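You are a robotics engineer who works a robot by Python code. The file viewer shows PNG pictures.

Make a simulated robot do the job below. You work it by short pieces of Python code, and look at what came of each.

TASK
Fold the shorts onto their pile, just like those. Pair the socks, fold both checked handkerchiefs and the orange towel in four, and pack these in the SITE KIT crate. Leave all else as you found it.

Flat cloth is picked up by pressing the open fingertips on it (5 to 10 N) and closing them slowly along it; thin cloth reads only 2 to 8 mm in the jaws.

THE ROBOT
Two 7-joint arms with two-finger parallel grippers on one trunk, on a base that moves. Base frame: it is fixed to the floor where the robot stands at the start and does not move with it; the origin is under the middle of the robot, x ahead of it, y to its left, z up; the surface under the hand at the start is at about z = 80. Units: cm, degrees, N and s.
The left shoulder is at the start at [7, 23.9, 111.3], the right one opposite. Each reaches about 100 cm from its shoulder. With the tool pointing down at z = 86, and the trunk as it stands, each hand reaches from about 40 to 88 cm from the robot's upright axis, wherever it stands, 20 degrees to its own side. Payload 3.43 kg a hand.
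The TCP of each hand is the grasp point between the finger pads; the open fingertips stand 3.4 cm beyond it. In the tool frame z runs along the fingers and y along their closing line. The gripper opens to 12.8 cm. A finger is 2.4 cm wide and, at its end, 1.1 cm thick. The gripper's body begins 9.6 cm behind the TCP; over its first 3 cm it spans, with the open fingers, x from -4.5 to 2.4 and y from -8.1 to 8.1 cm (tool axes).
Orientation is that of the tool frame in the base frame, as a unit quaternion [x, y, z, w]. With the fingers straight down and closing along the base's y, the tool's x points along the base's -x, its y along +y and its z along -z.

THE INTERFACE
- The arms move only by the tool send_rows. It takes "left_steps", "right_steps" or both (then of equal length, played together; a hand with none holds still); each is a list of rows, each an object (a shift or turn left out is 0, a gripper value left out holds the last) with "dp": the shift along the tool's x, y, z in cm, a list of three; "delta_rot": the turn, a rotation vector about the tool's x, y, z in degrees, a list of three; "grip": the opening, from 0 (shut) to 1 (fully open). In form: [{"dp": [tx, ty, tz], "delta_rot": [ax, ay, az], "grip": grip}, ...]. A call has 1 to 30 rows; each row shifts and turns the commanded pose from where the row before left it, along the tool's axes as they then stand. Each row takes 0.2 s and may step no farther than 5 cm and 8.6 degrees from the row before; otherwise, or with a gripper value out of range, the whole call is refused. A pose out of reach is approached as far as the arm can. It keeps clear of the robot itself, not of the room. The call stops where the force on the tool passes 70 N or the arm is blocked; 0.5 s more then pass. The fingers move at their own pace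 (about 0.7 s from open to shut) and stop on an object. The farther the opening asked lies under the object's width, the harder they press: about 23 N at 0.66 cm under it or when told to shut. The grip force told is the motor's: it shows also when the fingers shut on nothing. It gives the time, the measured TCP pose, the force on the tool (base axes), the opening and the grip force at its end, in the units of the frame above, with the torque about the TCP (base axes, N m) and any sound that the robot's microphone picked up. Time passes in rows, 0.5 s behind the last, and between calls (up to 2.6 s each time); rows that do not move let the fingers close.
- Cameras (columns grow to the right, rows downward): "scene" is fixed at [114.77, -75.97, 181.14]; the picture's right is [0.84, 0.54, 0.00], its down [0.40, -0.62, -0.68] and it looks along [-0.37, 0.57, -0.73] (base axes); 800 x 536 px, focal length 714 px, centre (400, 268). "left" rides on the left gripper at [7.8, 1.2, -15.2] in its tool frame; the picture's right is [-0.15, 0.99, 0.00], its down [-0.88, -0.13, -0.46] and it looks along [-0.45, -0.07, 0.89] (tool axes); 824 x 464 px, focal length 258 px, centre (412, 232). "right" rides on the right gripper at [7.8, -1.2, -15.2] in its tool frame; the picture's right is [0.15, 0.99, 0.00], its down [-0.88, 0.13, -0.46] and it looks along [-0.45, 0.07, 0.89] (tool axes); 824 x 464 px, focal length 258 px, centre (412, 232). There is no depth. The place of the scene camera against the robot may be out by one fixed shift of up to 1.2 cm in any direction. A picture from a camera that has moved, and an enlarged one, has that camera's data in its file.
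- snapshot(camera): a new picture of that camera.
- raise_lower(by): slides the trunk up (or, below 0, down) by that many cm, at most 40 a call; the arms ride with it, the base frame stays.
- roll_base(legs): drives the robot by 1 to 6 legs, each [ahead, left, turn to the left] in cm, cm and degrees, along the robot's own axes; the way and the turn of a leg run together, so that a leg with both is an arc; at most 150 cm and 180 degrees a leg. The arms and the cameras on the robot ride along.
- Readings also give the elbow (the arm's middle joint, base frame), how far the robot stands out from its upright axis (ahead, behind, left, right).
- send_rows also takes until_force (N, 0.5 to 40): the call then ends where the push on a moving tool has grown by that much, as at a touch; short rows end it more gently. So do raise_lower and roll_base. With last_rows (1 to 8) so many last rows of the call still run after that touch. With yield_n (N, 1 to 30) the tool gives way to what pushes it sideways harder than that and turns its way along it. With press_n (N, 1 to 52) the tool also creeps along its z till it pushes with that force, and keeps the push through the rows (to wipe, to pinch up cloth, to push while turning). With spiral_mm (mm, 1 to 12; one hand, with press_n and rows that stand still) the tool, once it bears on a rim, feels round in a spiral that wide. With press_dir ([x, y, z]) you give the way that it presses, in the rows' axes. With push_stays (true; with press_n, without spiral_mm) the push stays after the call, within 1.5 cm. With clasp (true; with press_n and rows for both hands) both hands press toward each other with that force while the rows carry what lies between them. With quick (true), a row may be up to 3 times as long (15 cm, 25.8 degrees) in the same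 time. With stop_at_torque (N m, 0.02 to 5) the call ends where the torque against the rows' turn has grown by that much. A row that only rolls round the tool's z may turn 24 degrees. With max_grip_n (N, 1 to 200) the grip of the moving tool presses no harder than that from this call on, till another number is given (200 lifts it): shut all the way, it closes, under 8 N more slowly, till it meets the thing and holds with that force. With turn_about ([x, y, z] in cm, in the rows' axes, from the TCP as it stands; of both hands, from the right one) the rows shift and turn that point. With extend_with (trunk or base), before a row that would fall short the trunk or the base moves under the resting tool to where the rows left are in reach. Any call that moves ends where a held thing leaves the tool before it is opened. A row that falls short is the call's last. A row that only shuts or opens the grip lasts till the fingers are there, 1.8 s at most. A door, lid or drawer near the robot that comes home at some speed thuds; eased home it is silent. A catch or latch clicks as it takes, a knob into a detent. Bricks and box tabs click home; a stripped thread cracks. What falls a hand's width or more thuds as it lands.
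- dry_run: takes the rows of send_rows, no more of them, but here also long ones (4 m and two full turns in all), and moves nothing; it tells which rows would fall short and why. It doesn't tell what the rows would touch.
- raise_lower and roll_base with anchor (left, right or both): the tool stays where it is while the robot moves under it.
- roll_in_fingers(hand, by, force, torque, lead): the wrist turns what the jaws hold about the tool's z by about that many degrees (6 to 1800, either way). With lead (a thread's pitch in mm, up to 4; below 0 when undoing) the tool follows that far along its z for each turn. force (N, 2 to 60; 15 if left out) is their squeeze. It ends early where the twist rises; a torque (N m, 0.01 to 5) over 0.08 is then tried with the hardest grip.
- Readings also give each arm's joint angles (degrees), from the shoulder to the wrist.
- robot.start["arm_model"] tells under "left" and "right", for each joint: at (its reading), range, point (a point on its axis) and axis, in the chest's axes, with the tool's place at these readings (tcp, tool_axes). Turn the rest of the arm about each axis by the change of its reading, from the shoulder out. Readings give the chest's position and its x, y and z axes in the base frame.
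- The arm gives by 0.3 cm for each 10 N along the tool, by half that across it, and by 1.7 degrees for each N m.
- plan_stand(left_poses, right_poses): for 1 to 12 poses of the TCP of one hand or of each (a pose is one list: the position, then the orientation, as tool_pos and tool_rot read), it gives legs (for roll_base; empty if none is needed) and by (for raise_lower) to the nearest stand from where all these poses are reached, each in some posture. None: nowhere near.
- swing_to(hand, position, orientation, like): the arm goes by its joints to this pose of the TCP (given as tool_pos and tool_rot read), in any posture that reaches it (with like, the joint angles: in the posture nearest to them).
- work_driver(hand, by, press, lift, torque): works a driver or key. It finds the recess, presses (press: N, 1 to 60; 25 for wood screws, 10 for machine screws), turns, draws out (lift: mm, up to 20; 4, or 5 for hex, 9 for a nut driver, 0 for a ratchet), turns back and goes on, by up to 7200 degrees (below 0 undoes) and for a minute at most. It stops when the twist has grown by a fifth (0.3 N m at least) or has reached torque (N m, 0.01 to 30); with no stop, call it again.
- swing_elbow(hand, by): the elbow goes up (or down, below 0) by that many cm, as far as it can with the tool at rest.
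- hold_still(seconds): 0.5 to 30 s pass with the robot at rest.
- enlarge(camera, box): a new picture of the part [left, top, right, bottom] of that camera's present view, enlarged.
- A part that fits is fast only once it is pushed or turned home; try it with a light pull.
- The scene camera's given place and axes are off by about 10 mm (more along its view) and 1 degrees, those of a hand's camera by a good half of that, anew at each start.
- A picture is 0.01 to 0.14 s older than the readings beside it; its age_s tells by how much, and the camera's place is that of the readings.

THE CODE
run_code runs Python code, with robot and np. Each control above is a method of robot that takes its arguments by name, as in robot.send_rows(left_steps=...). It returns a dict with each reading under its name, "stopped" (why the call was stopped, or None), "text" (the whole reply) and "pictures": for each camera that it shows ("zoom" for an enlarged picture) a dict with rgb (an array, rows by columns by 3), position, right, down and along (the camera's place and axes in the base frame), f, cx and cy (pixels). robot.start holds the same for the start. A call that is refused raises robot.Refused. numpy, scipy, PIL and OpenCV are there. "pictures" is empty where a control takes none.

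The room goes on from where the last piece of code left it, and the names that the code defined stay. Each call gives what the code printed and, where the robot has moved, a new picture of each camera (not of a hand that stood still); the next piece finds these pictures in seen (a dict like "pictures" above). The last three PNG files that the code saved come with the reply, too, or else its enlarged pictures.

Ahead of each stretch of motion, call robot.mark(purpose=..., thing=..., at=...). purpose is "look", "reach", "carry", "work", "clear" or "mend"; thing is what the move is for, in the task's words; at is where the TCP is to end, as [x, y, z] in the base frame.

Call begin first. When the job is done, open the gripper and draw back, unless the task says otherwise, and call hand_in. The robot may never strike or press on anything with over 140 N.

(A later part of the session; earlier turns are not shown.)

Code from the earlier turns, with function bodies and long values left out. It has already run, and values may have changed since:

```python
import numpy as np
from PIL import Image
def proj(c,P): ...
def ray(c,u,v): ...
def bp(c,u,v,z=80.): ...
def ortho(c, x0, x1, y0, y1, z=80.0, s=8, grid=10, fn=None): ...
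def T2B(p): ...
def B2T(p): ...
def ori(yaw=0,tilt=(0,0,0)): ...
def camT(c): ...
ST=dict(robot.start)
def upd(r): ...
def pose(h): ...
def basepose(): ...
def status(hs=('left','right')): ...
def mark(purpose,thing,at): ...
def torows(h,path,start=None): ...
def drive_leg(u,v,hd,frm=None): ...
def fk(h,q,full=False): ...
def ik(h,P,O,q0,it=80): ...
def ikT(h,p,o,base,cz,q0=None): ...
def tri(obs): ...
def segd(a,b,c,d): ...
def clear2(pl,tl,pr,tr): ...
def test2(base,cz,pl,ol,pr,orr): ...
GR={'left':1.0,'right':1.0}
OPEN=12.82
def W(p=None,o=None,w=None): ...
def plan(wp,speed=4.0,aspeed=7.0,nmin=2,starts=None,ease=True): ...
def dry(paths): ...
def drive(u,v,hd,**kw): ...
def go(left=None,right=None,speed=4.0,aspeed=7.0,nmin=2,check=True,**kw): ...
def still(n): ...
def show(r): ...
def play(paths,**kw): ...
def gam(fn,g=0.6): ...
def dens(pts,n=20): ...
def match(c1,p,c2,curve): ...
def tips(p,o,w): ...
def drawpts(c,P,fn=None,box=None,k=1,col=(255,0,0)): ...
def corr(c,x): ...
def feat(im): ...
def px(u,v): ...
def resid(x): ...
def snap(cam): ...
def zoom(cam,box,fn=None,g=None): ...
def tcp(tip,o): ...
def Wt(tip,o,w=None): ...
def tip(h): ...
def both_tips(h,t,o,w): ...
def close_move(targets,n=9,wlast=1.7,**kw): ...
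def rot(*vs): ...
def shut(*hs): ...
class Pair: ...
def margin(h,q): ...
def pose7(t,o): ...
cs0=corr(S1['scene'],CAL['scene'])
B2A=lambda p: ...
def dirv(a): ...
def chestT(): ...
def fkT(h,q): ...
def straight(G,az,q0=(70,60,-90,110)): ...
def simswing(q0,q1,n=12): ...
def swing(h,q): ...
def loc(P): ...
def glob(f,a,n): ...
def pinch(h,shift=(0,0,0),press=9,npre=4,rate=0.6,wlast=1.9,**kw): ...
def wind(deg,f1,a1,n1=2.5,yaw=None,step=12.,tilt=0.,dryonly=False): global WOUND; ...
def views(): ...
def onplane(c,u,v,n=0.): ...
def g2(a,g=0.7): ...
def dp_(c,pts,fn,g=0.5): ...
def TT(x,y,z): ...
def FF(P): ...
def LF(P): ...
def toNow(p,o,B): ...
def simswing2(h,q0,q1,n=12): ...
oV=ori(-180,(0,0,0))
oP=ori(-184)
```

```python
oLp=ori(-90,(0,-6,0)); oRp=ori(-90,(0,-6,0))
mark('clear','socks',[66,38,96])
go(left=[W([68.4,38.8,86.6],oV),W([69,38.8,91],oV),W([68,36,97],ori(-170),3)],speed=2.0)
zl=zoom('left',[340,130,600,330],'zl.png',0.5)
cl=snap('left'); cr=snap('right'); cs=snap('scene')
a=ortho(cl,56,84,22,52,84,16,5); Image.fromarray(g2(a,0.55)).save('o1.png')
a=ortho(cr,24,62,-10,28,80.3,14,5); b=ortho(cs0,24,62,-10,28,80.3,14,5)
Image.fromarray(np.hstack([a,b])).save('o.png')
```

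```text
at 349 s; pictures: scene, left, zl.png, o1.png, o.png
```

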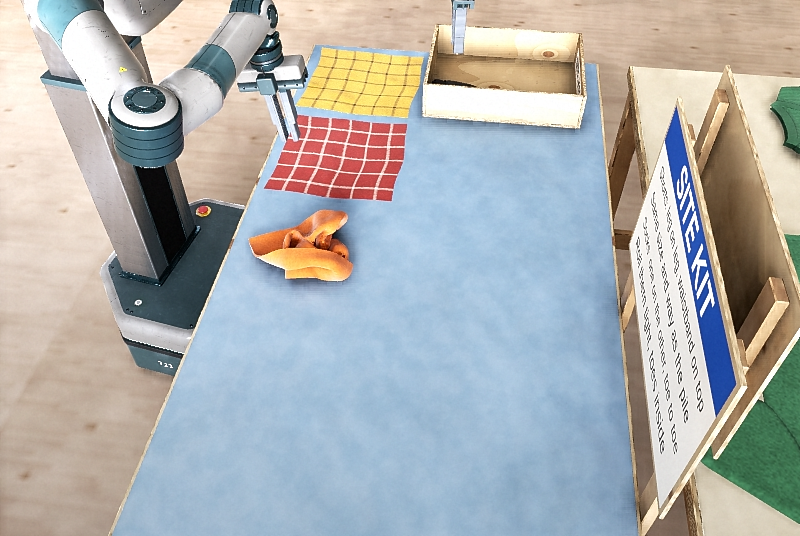

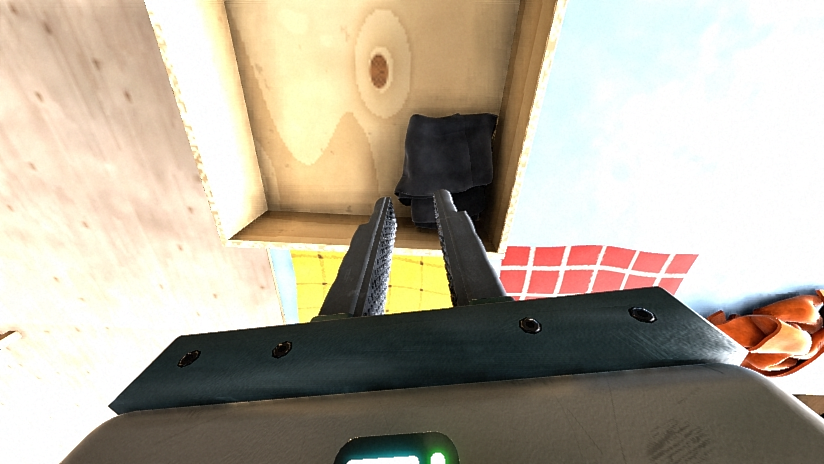

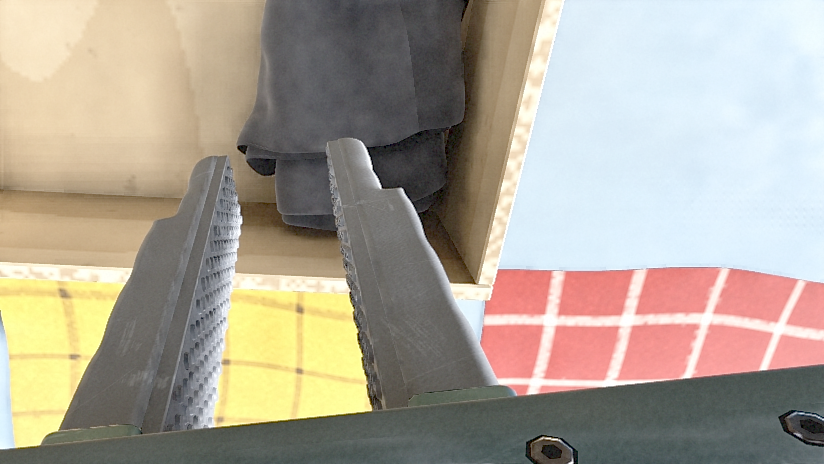

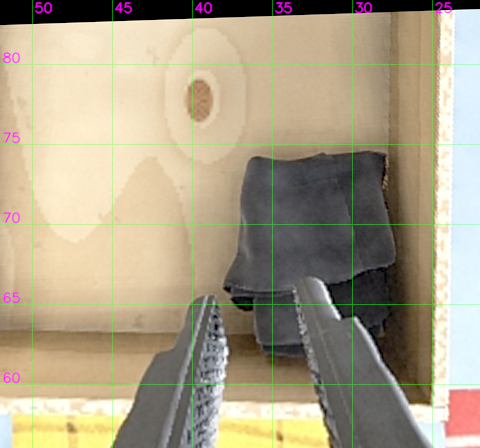

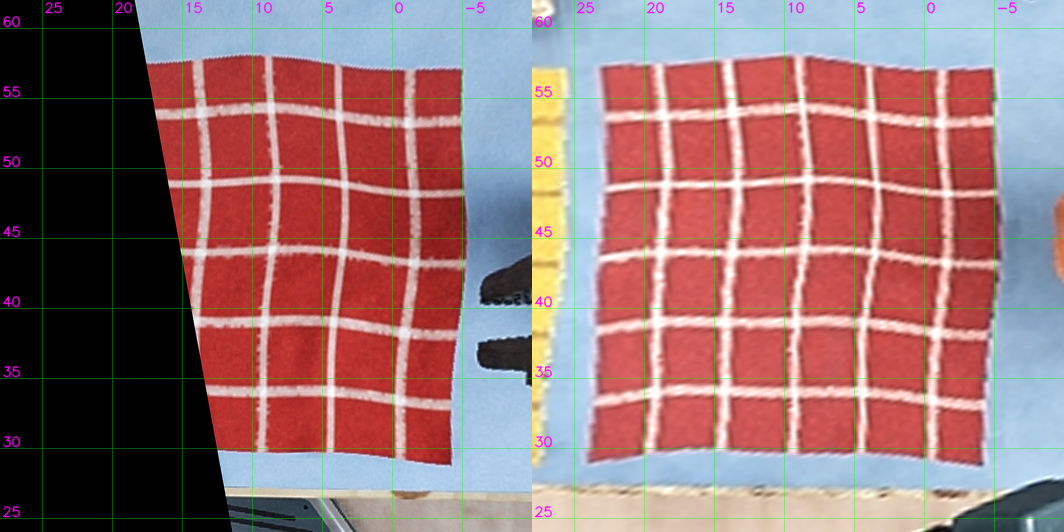

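```python
oF=ori(-90)
tL=np.array([31.8,21.9,81.2]); tR=np.array([31.65,-2.1,81.2])
mark('reach','red checked handkerchief',tcp(tL,oF))
pr,orr=pose('right')
go(left=[W([55,29,98],ori(-140),4.0),W([36,22.5,92],ori(-95),4.0),Wt(tL+[0,0,2],oF,4.0),Wt(tL,oF,4.0)],
   right=[W(pr*0.8+0.2*tcp(tR,oF),orr,2.5),W([32.5,-2.2,90],oF,4.0),Wt(tR+[0,0,2],oF,4.0),Wt(tR,oF,4.0)],speed=3.5)
status()
cl=snap('left'); cr=snap('right')
a=ortho(cl,24,44,10,30,80.25,20,5); b=ortho(cr,24,44,-10,10,80.25,20,5)
Image.fromarray(np.hstack([a,b])).save('o.png')
```

```text
left p [31.76 21.9  84.77] z [-0. -0. -1.] y [ 1. -0. -0.] open 4.1 gf 0.1 F [-1.6 -2.5 -1.5] q [69.6, 26.1, -103.2, 130.0, 61.5, -85.4, 26.7] elb [ 44.  53. 113.]
right p [31.63 -2.12 84.58] z [ 0.    0.01 -1.  ] y [ 1. -0.  0.] open 4.0 gf 0.1 F [-0.1 -0.   0.9] q [64.2, 42.0, -94.2, 129.5, -118.8, 85.8, -10.4] elb [ 22. -35. 112.]
base [-6.5 21.2 -9.7] chest z 127.23 t 352.9 stopped None
at 353 s; pictures: scene, right, left, o.png
```

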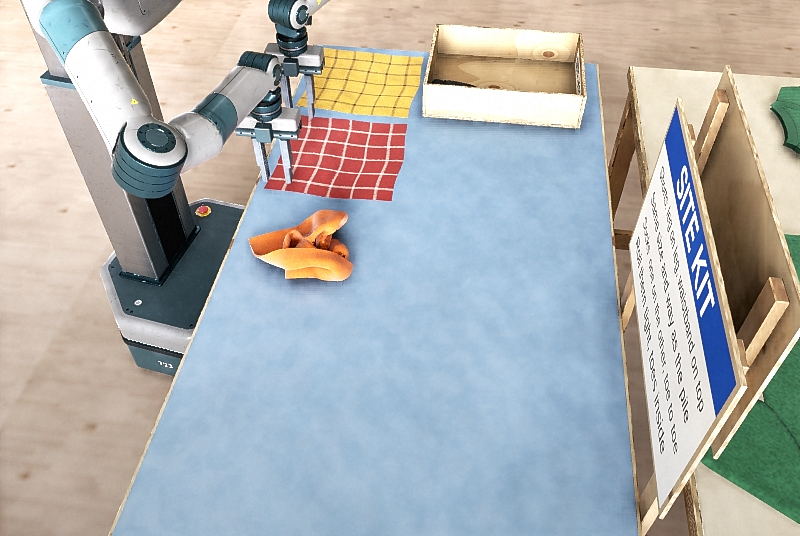

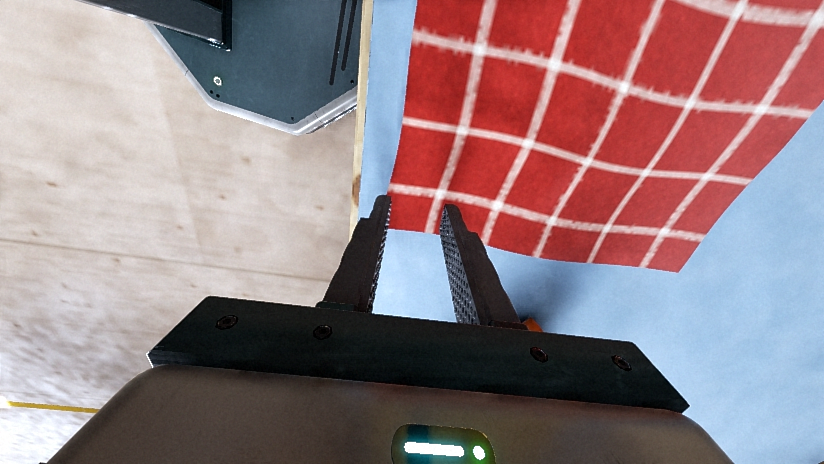

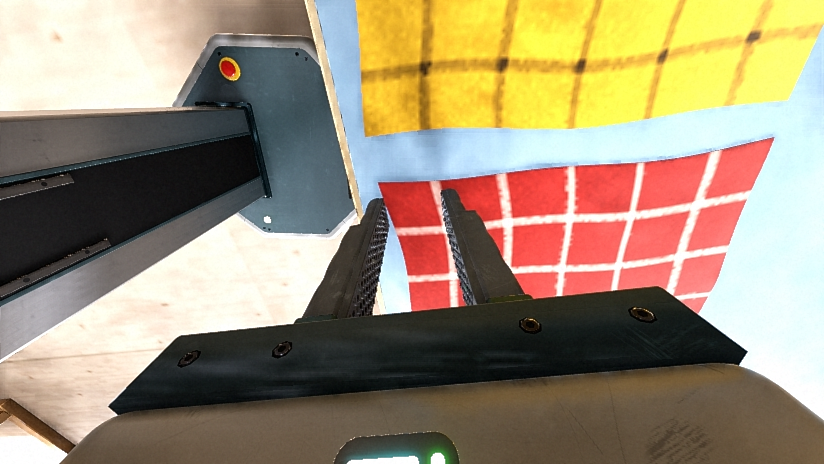

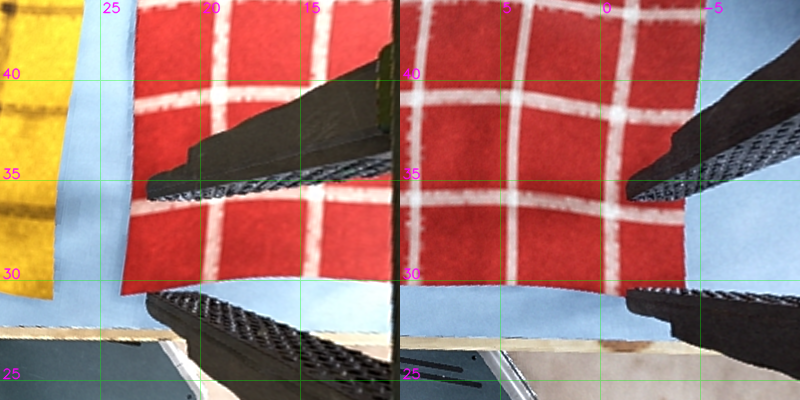

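```python
def pinch(h,shift=(0,0,0),press=8,npre=4,rate=0.5,wlast=1.9,pre=(0,0,0),**kw):
    w0=GR[h]*OPEN; n=max(1,int(round((w0-wlast)/rate))); ws=list(np.linspace(w0,wlast,n+1)[1:])
    p,o=pose(h); s=o.inv().apply(np.asarray(shift,float)); rows=still(npre)
    rows[0]['dp']=[float(a) for a in o.inv().apply(np.asarray(pre,float))]
    for w in ws: rows.append({'dp':[float(s[0]/n),float(s[1]/n),0.],'grip':float(w/OPEN)})
    rows+=[{'dp':[0,0,0],'grip':float(wlast/OPEN)},{'dp':[0,0,0],'grip':0.},{'dp':[0,0,0],'grip':0.}]
    r=upd(robot.send_rows(**{h+'_steps':rows},press_n=press,**kw)); GR[h]=0.; show(r)
    if r['stopped']: print('STOPPED',r['stopped']); shut(h)
    return r
mark('reach','red checked handkerchief',[33,-2.1,83.6])
pinch('right',shift=(1.3,0,0),pre=(0.1,0,0),press=7)
status(['right'])
z=zoom('right',[330,140,530,270],'zr.png')
```

```text
right p [33.   -2.09 83.49] z [ 0.  0. -1.] y [ 1. -0.  0.] open 0.0 gf 3.4 F [-2.7  1.   7. ] q [63.7, 41.0, -94.1, 126.3, -118.9, 84.9, -12.4] elb [ 23. -34. 112.]
base [-6.5 21.2 -9.7] chest z 127.23 t 360.1 stopped None
at 360 s; pictures: scene, right, zr.png
```

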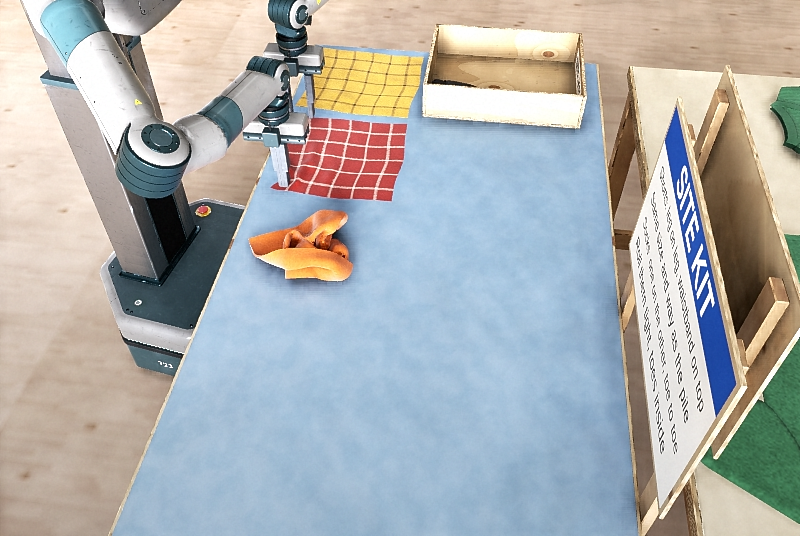

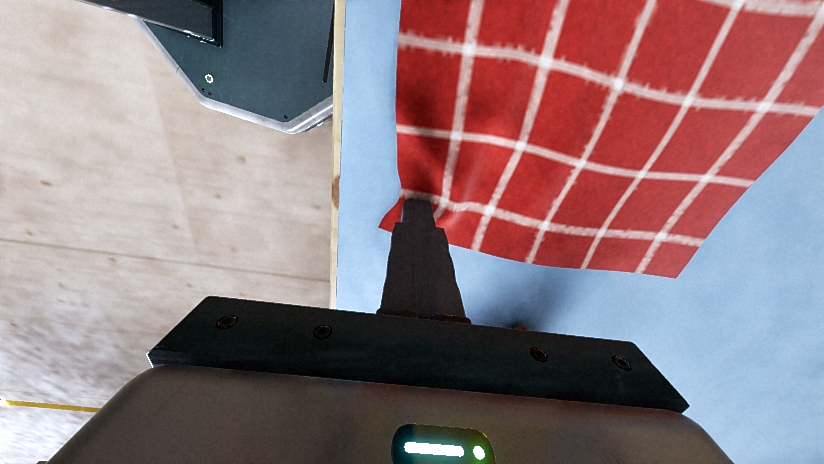

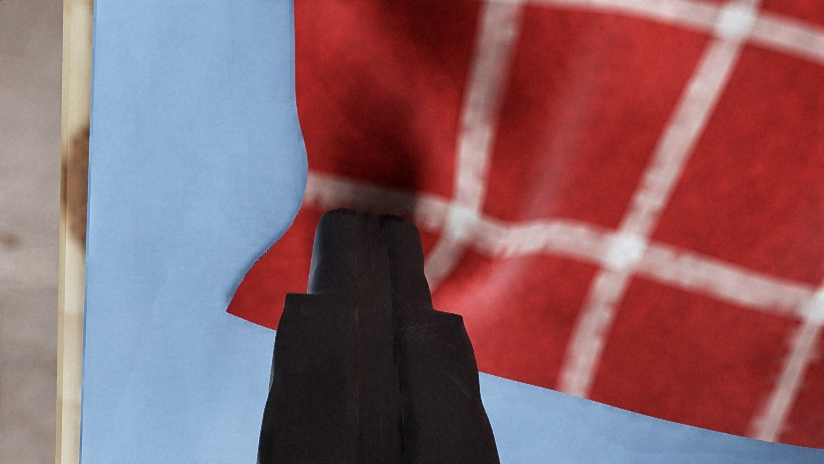

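```python
mark('mend','red checked handkerchief',[33.8,-2.1,84.5])
pr,orr=pose('right'); pl,ol=pose('left')
go(left=[W(pl,oF,4.0),Wt([34.05,21.8,81.1],oF,7.0)],right=[Wt([33.0,-2.1,81.3],oF,0.0),Wt([33.9,-2.1,81.2],oF,7.0)],speed=0.8)
status()
cl=snap('left'); cr=snap('right')
a=ortho(cl,24,44,10,30,80.25,20,5); b=ortho(cr,24,44,-10,10,80.25,20,5)
Image.fromarray(np.hstack([a,b])).save('o.png')
```

```text
left p [34.03 21.8  84.55] z [-0.  0. -1.] y [ 1.  0. -0.] open 7.02 gf 0.1 F [-1.5 -2.6 -1.7] q [71.2, 26.6, -103.4, 127.0, 63.1, -83.5, 23.7] elb [ 44.  54. 114.]
right p [33.92 -2.11 84.34] z [-0.  0. -1.] y [ 1. -0. -0.] open 7.02 gf 0.0 F [-1.3  0.8  0. ] q [64.8, 40.7, -93.2, 125.6, -117.1, 85.5, -13.1] elb [ 23. -34. 112.]
base [-6.5 21.2 -9.7] chest z 127.11 t 361.7 stopped None
at 362 s; pictures: scene, right, left, o.png
```

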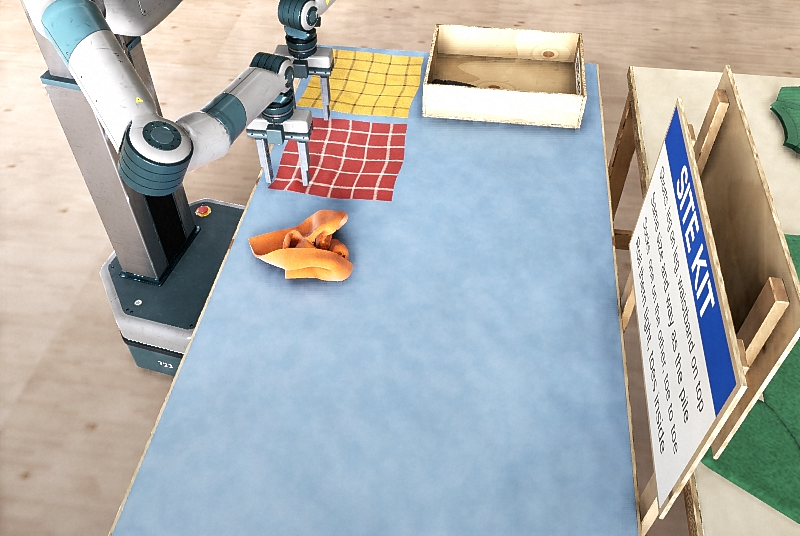

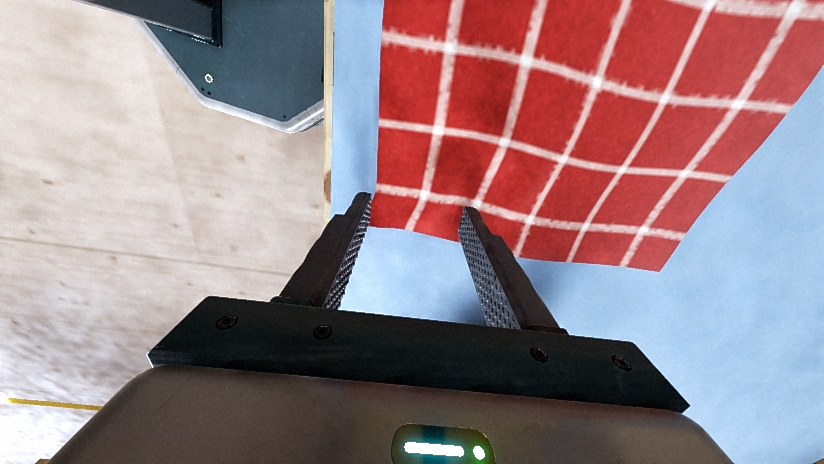

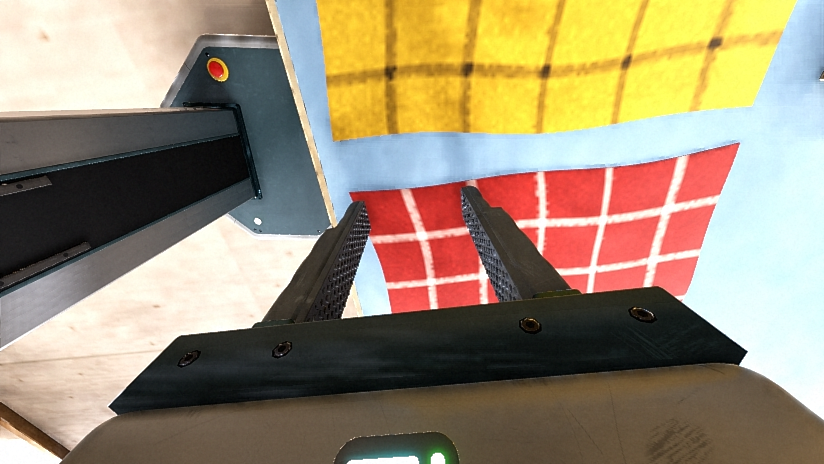

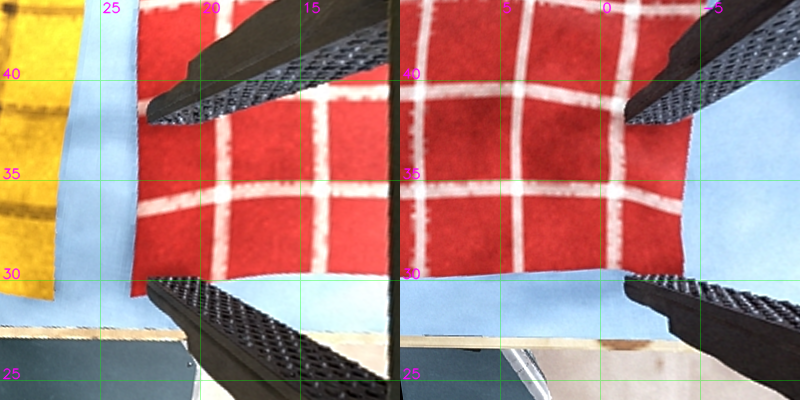

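```python
mark('reach','red checked handkerchief',[37.4,-2.1,83.6])
pinch('right',shift=(2.4,0,0),pre=(1.0,0,0),press=9,rate=0.5)
status(['right']); print(ST['right_torque'] if 'right_torque' in ST else [k for k in ST if 'right' in k])
z=zoom('right',[310,130,550,280],'zr.png',0.7)
```

```text
right p [37.37 -2.04 83.49] z [ 0.  0. -1.] y [ 1. -0.  0.] open 0.25 gf 9.7 F [-0.4 -0.   9.1] q [65.2, 38.9, -92.4, 119.4, -116.2, 84.0, -17.3] elb [ 24. -33. 112.]
base [-6.5 21.2 -9.7] chest z 127.11 t 370.1 stopped None
['right_tool_pos', 'right_tool_rot', 'right_wrist_force', 'right_moment', 'right_opening', 'right_grip_force', 'right_joint angles', 'right_elbow', "right joints allow a turn about the tool's z of", 'right_mean force', 'stopped in row 12 (right hand)']
at 370 s; pictures: scene, right, zr.png
```

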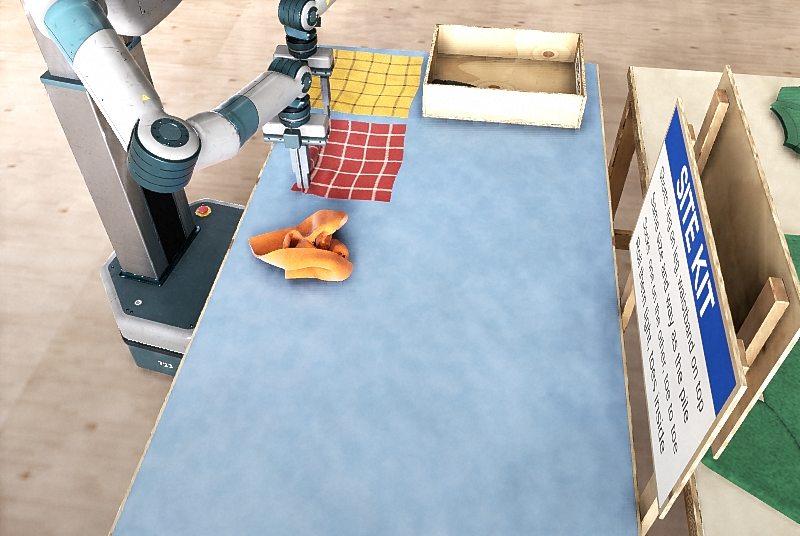

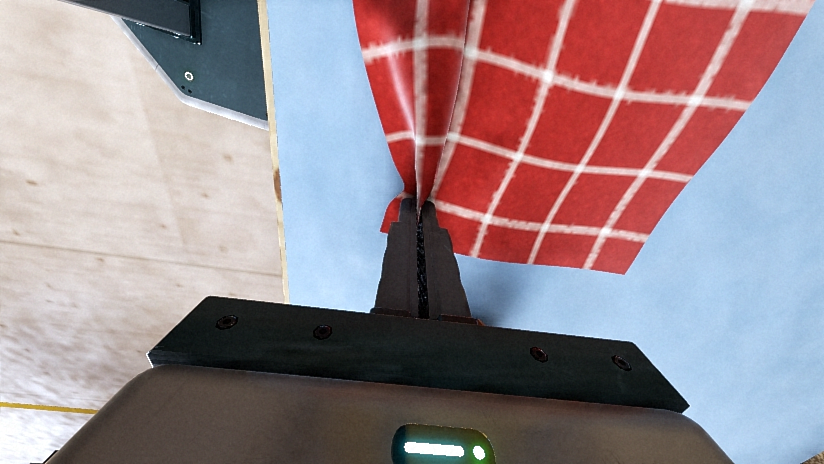

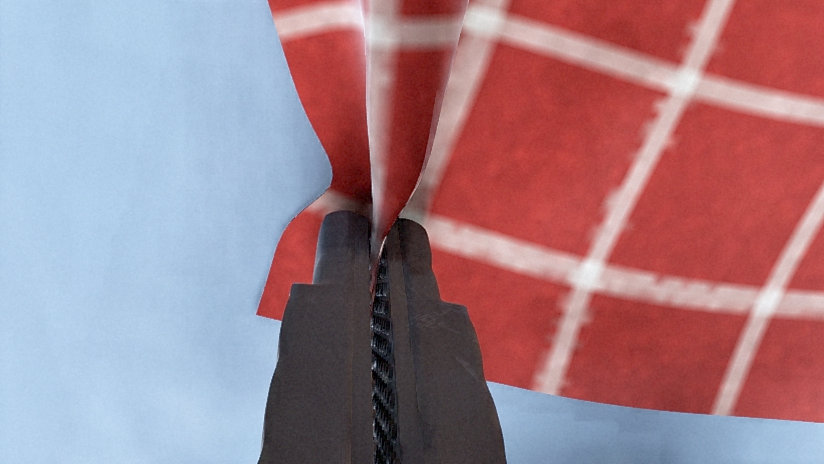

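```python
cl=snap('left'); cr=snap('right'); cs=snap('scene')
a=ortho(cl,24,62,-8,30,80.25,14,5); b=ortho(cs,24,62,-8,30,80.25,14,5)
Image.fromarray(np.hstack([a,b])).save('o.png')
z=zoom('left',[300,130,540,300],'zl.png')
```

```text
at 370 s; pictures: o.png, zl.png
```

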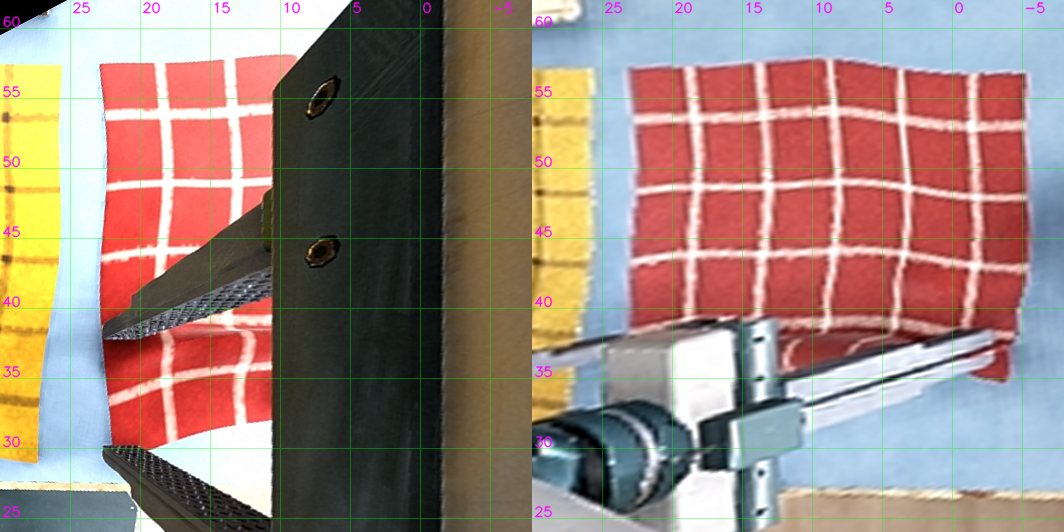

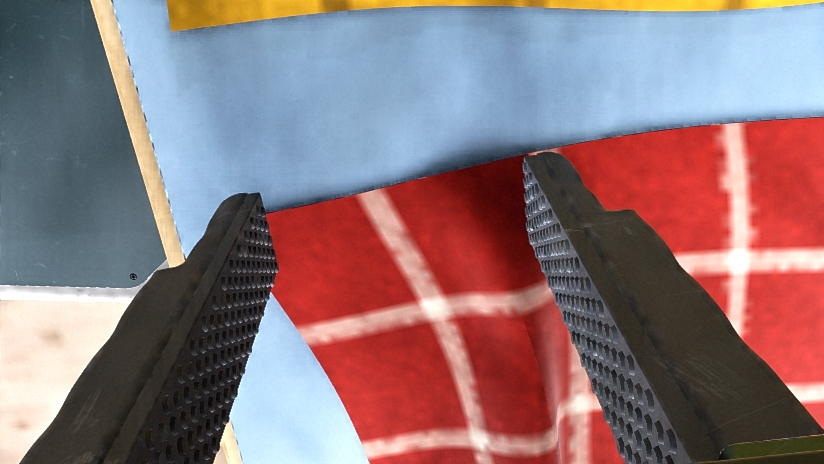

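```python
mark('reach','red checked handkerchief',[37.2,20.5,83.6])
pinch('left',shift=(2.5,0,0),pre=(0.4,-1.3,0),press=9,rate=0.5)
status()
z=zoom('left',[310,130,550,280],'zl.png',0.7)
cl=snap('left'); cr=snap('right'); cs=snap('scene')
a=ortho(cl,24,62,-8,30,80.25,14,5); b=ortho(cr,24,62,-8,30,80.25,14,5)
Image.fromarray(np.hstack([a,b])).save('o.png')
```

```text
left p [36.94 20.42 83.53] z [-0.  0. -1.] y [ 1.  0. -0.] open 0.4 gf 4.6 F [-3.5 -1.6  9.9] q [71.1, 25.7, -102.5, 120.7, 64.5, -81.6, 18.5] elb [ 44.  53. 114.]
right p [37.35 -2.03 83.5 ] z [ 0.01  0.   -1.  ] y [ 1.   -0.    0.01] open 0.25 gf 9.5 F [0.1 0.4 8.6] q [65.1, 38.8, -92.4, 119.3, -116.2, 83.9, -17.3] elb [ 24. -33. 112.]
base [-6.5 21.2 -9.7] chest z 127.12 t 378.5 stopped None
at 379 s; pictures: scene, left, zl.png, o.png
```

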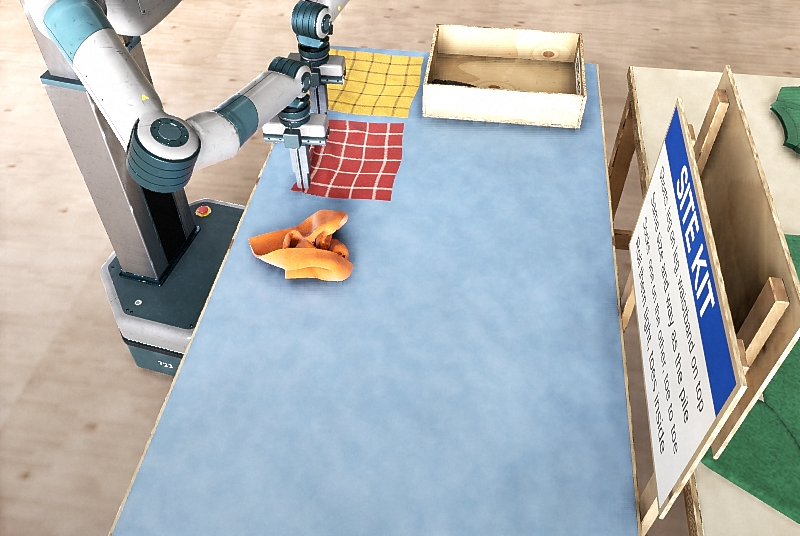

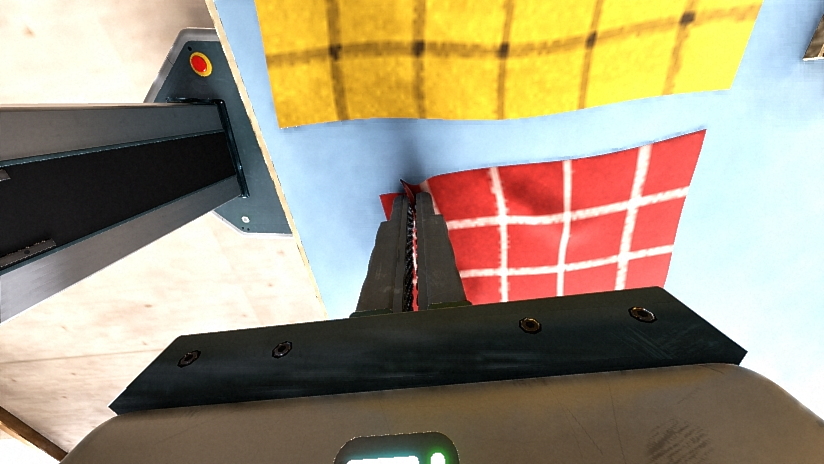

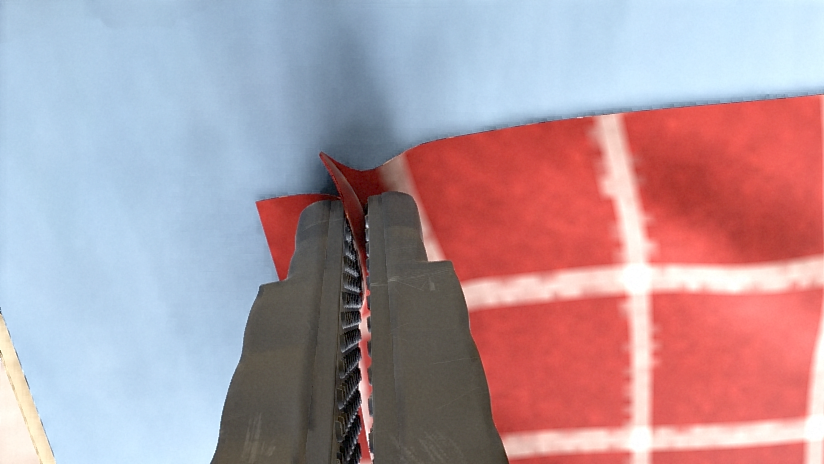

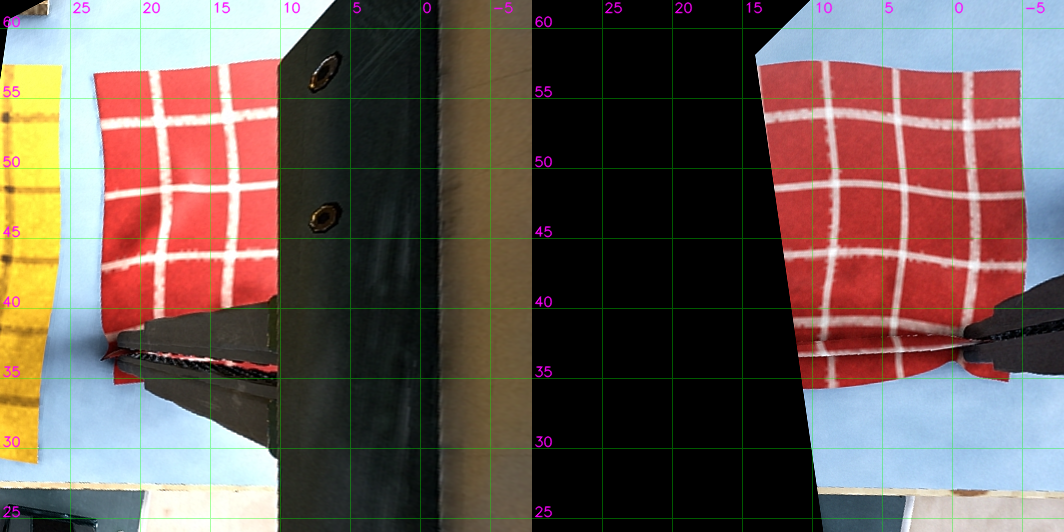

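```python
def oL_(lean,yaw=-90): return ori(yaw,(0,lean,0))
print(oL_(40).apply([0,0,1]))
arc=[(38.0,82.3,0,0.1),(40.3,84.7,8,0.35),(43.8,85.3,22,0.6),(47.2,83.8,35,0.85),(48.6,81.6,40,1)]
tl,tr=tip('left'),tip('right')
L=[Wt([u+(tl[0]-37.2)*(1-s),tl[1]*(1-s)+20.8*s,z],oL_(ln)) for u,z,ln,s in arc]
Rr=[Wt([u+(tr[0]-37.2)*(1-s),tr[1]*(1-s)-2.6*s,z],oL_(ln)) for u,z,ln,s in arc]
mark('work','red checked handkerchief',L[-1][0])
go(left=L,right=Rr,speed=1.6,aspeed=4)
status()
cl=snap('left'); cr=snap('right'); cs=snap('scene')
a=ortho(cl,30,66,-8,28,80.4,14,5); b=ortho(cr,30,66,-8,28,80.4,14,5)
Image.fromarray(np.hstack([a,b])).save('o.png')
z=zoom('scene',[270,90,440,215],'z.png')
```

```text
[-6.42787610e-01  5.55111512e-17 -7.66044443e-01]
left p [50.86 20.79 83.94] z [-0.65 -0.01 -0.76] y [ 0.76 -0.   -0.65] open 0.22 gf 22.7 F [ -3.3 -11.8  -1.8] q [69.9, 16.7, -92.4, 61.0, 109.6, -96.6, -36.6] elb [ 45.  46. 112.]
right p [50.8  -2.35 83.89] z [-0.65  0.01 -0.76] y [ 0.76  0.01 -0.65] open 0.22 gf 10.4 F [-0.1  7.   0.4] q [71.7, 9.7, -95.2, 44.9, -78.6, 107.1, -62.8] elb [ 36. -14. 113.]
base [-6.5 21.2 -9.7] chest z 127.06 t 381.9 stopped None
at 382 s; pictures: scene, right, left, o.png, z.png
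```

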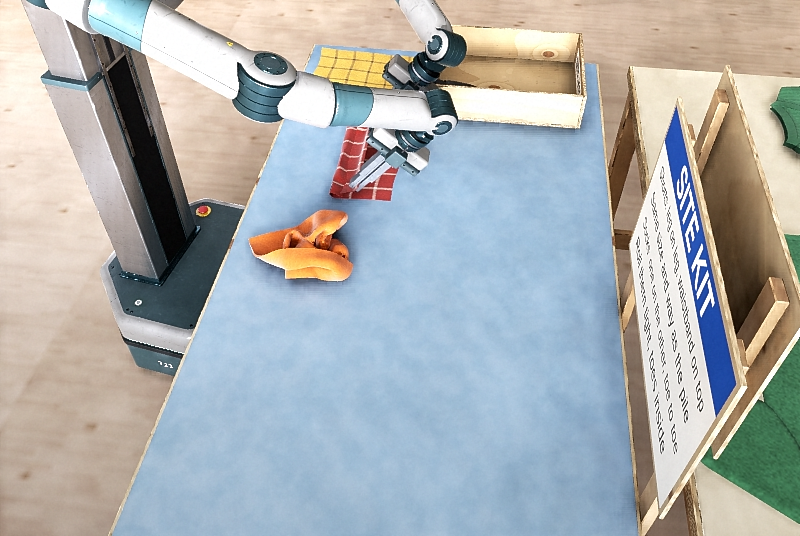

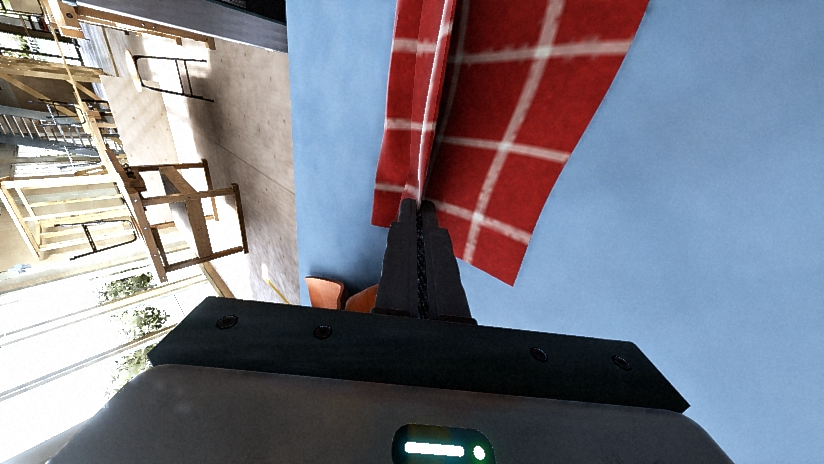

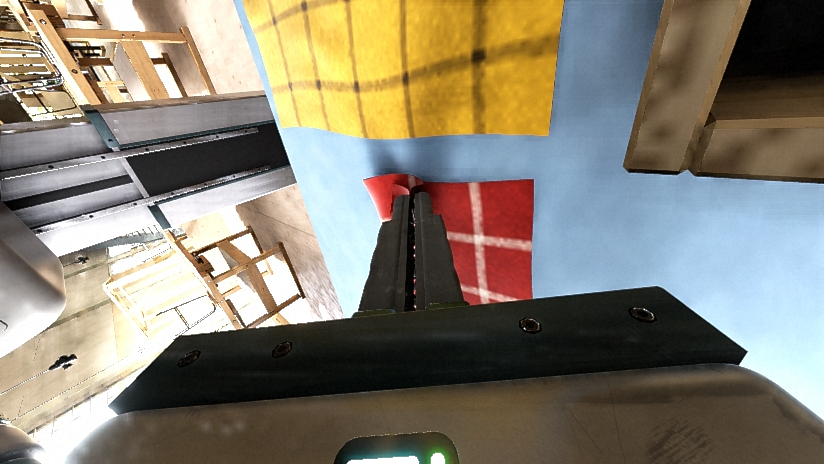

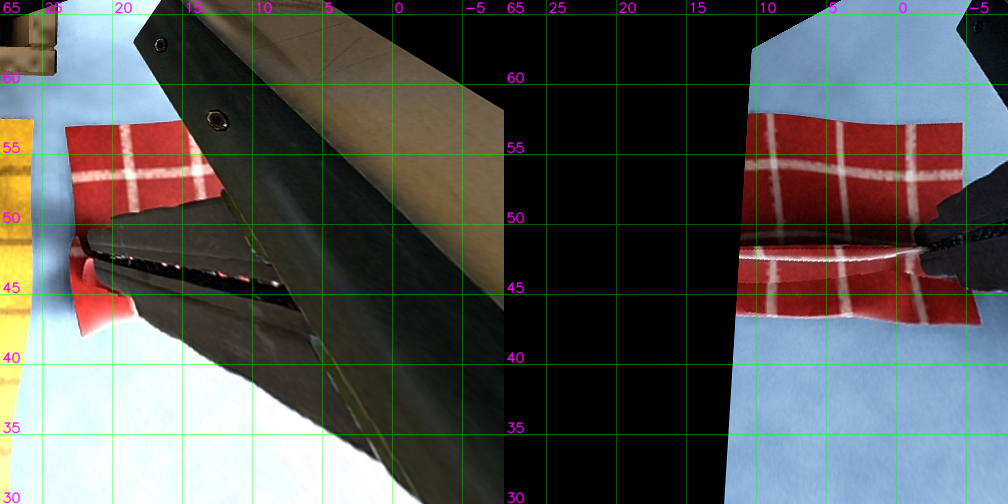

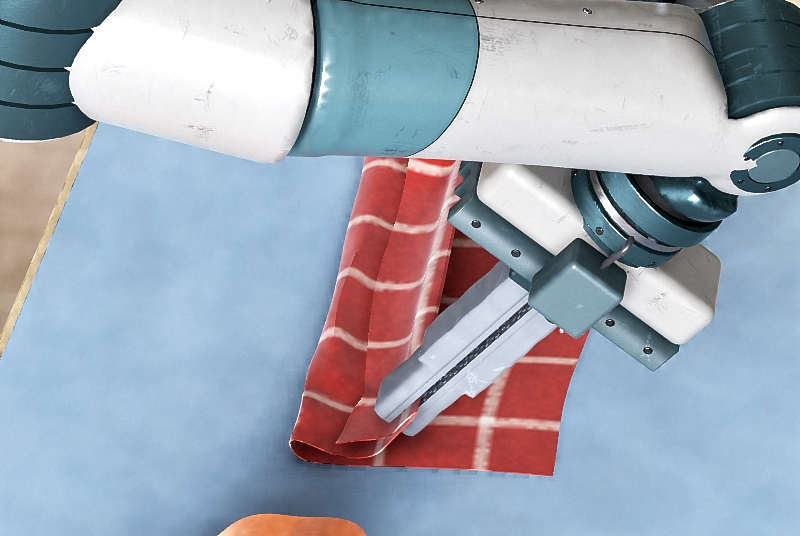

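```python
o40=oL_(40); y40=o40.apply([0,1,0]); z40=o40.apply([0,0,1])
tl=np.array([48.7,20.7,81.35]); tr=np.array([48.7,-2.0,81.35])
def rel(t,w,back,up=0): return Wt(t-y40*(w-0.2)/2-z40*back+[0,0,up],o40,w)
mark('clear','red checked handkerchief',tcp(tl-z40*7,o40))
go(left=[Wt(tl,o40,0.0),rel(tl,2,0),rel(tl,7,0)],right=[Wt(tr,o40,0.0),rel(tr,2,0),rel(tr,7,0)],speed=0.7)
z=zoom('scene',[270,90,440,215],'z0.png')
go(left=[rel(tl,7,3.5,-0.8),rel(tl,7,9,0)],right=[rel(tr,7,3.5,-0.8),rel(tr,7,9,0)],speed=1.3)
status()
cl=snap('left'); cr=snap('right'); cs=snap('scene')
a=ortho(cl,30,66,-8,28,80.4,14,5); b=ortho(cr,30,66,-8,28,80.4,14,5)
Image.fromarray(np.hstack([a,b])).save('o.png')
z=zoom('scene',[270,90,440,215],'z.png')
```

```text
left p [54.13 20.67 93.09] z [-0.64 -0.   -0.77] y [ 0.77  0.   -0.64] open 7.02 gf 0.0 F [-2.5 -6.5 -2.9] q [77.2, 16.4, -90.6, 59.9, 113.5, -103.8, -34.7] elb [ 47.  46. 118.]
right p [54.03 -2.06 93.04] z [-0.64 -0.   -0.77] y [ 0.77  0.01 -0.64] open 6.98 gf 0.0 F [0.2 1.  0.3] q [81.2, 7.7, -101.2, 42.8, -69.6, 111.2, -63.5] elb [ 38. -13. 120.]
base [-6.5 21.2 -9.7] chest z 127.13 t 386.9 stopped None
at 387 s; pictures: scene, right, left, z0.png, o.png, z.png
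```

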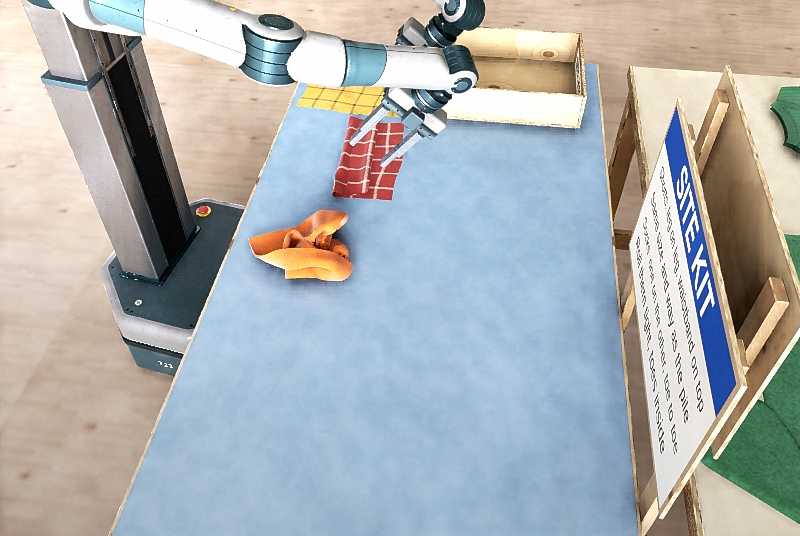

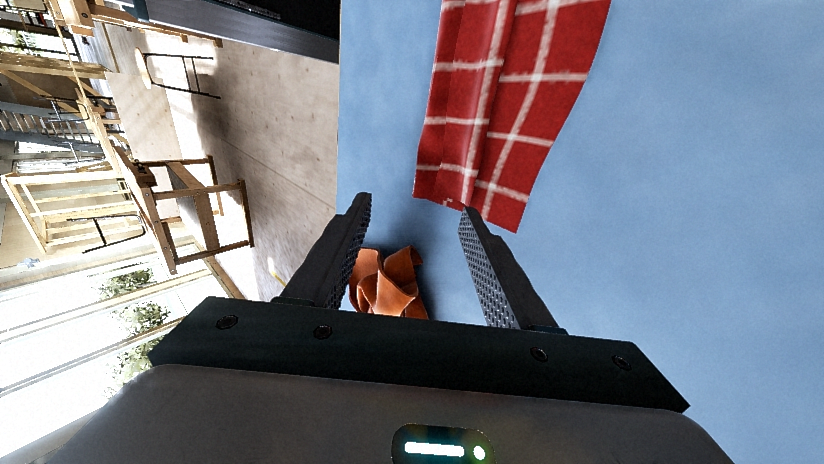

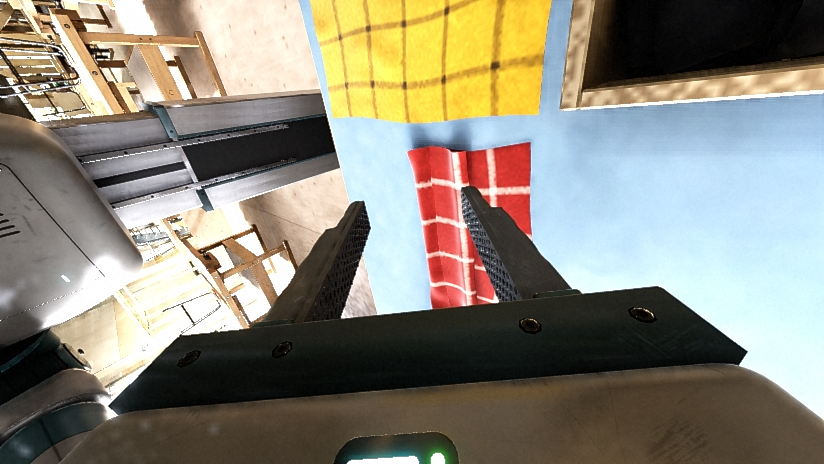

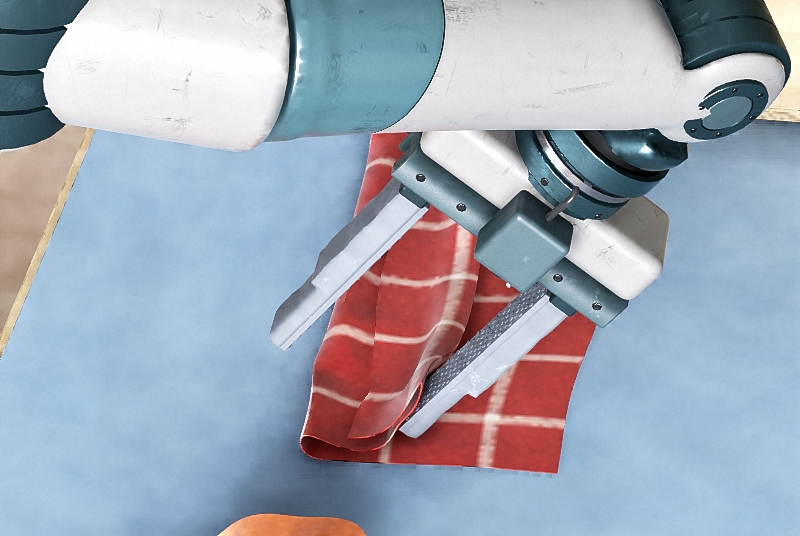

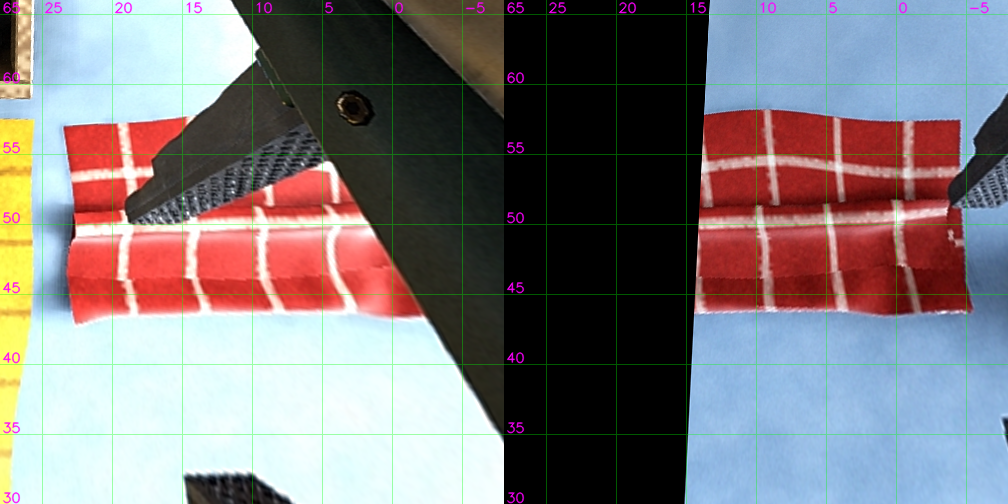

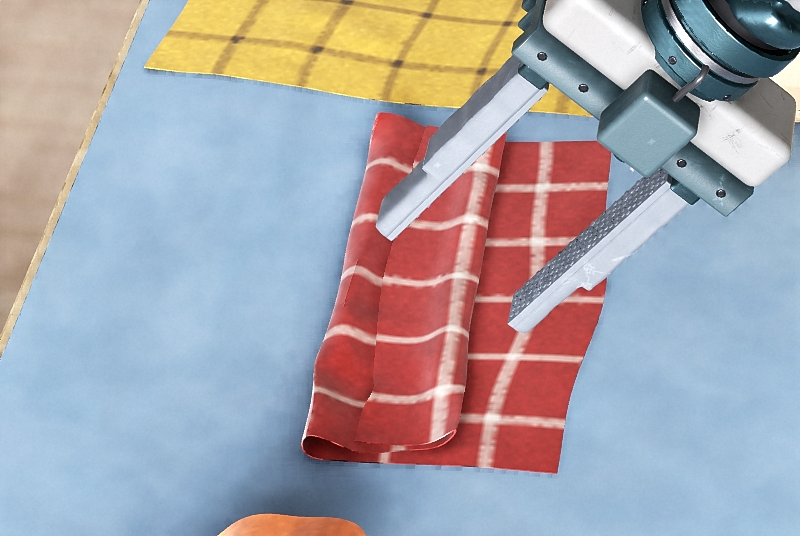

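```python
zs=zoom('scene',[320,110,410,210],'z.png')
zr=zoom('right',[390,60,600,240],'zr.png')
zl=zoom('left',[380,130,560,310],'zl.png')
```

```text
at 387 s; pictures: z.png, zr.png, zl.png
```

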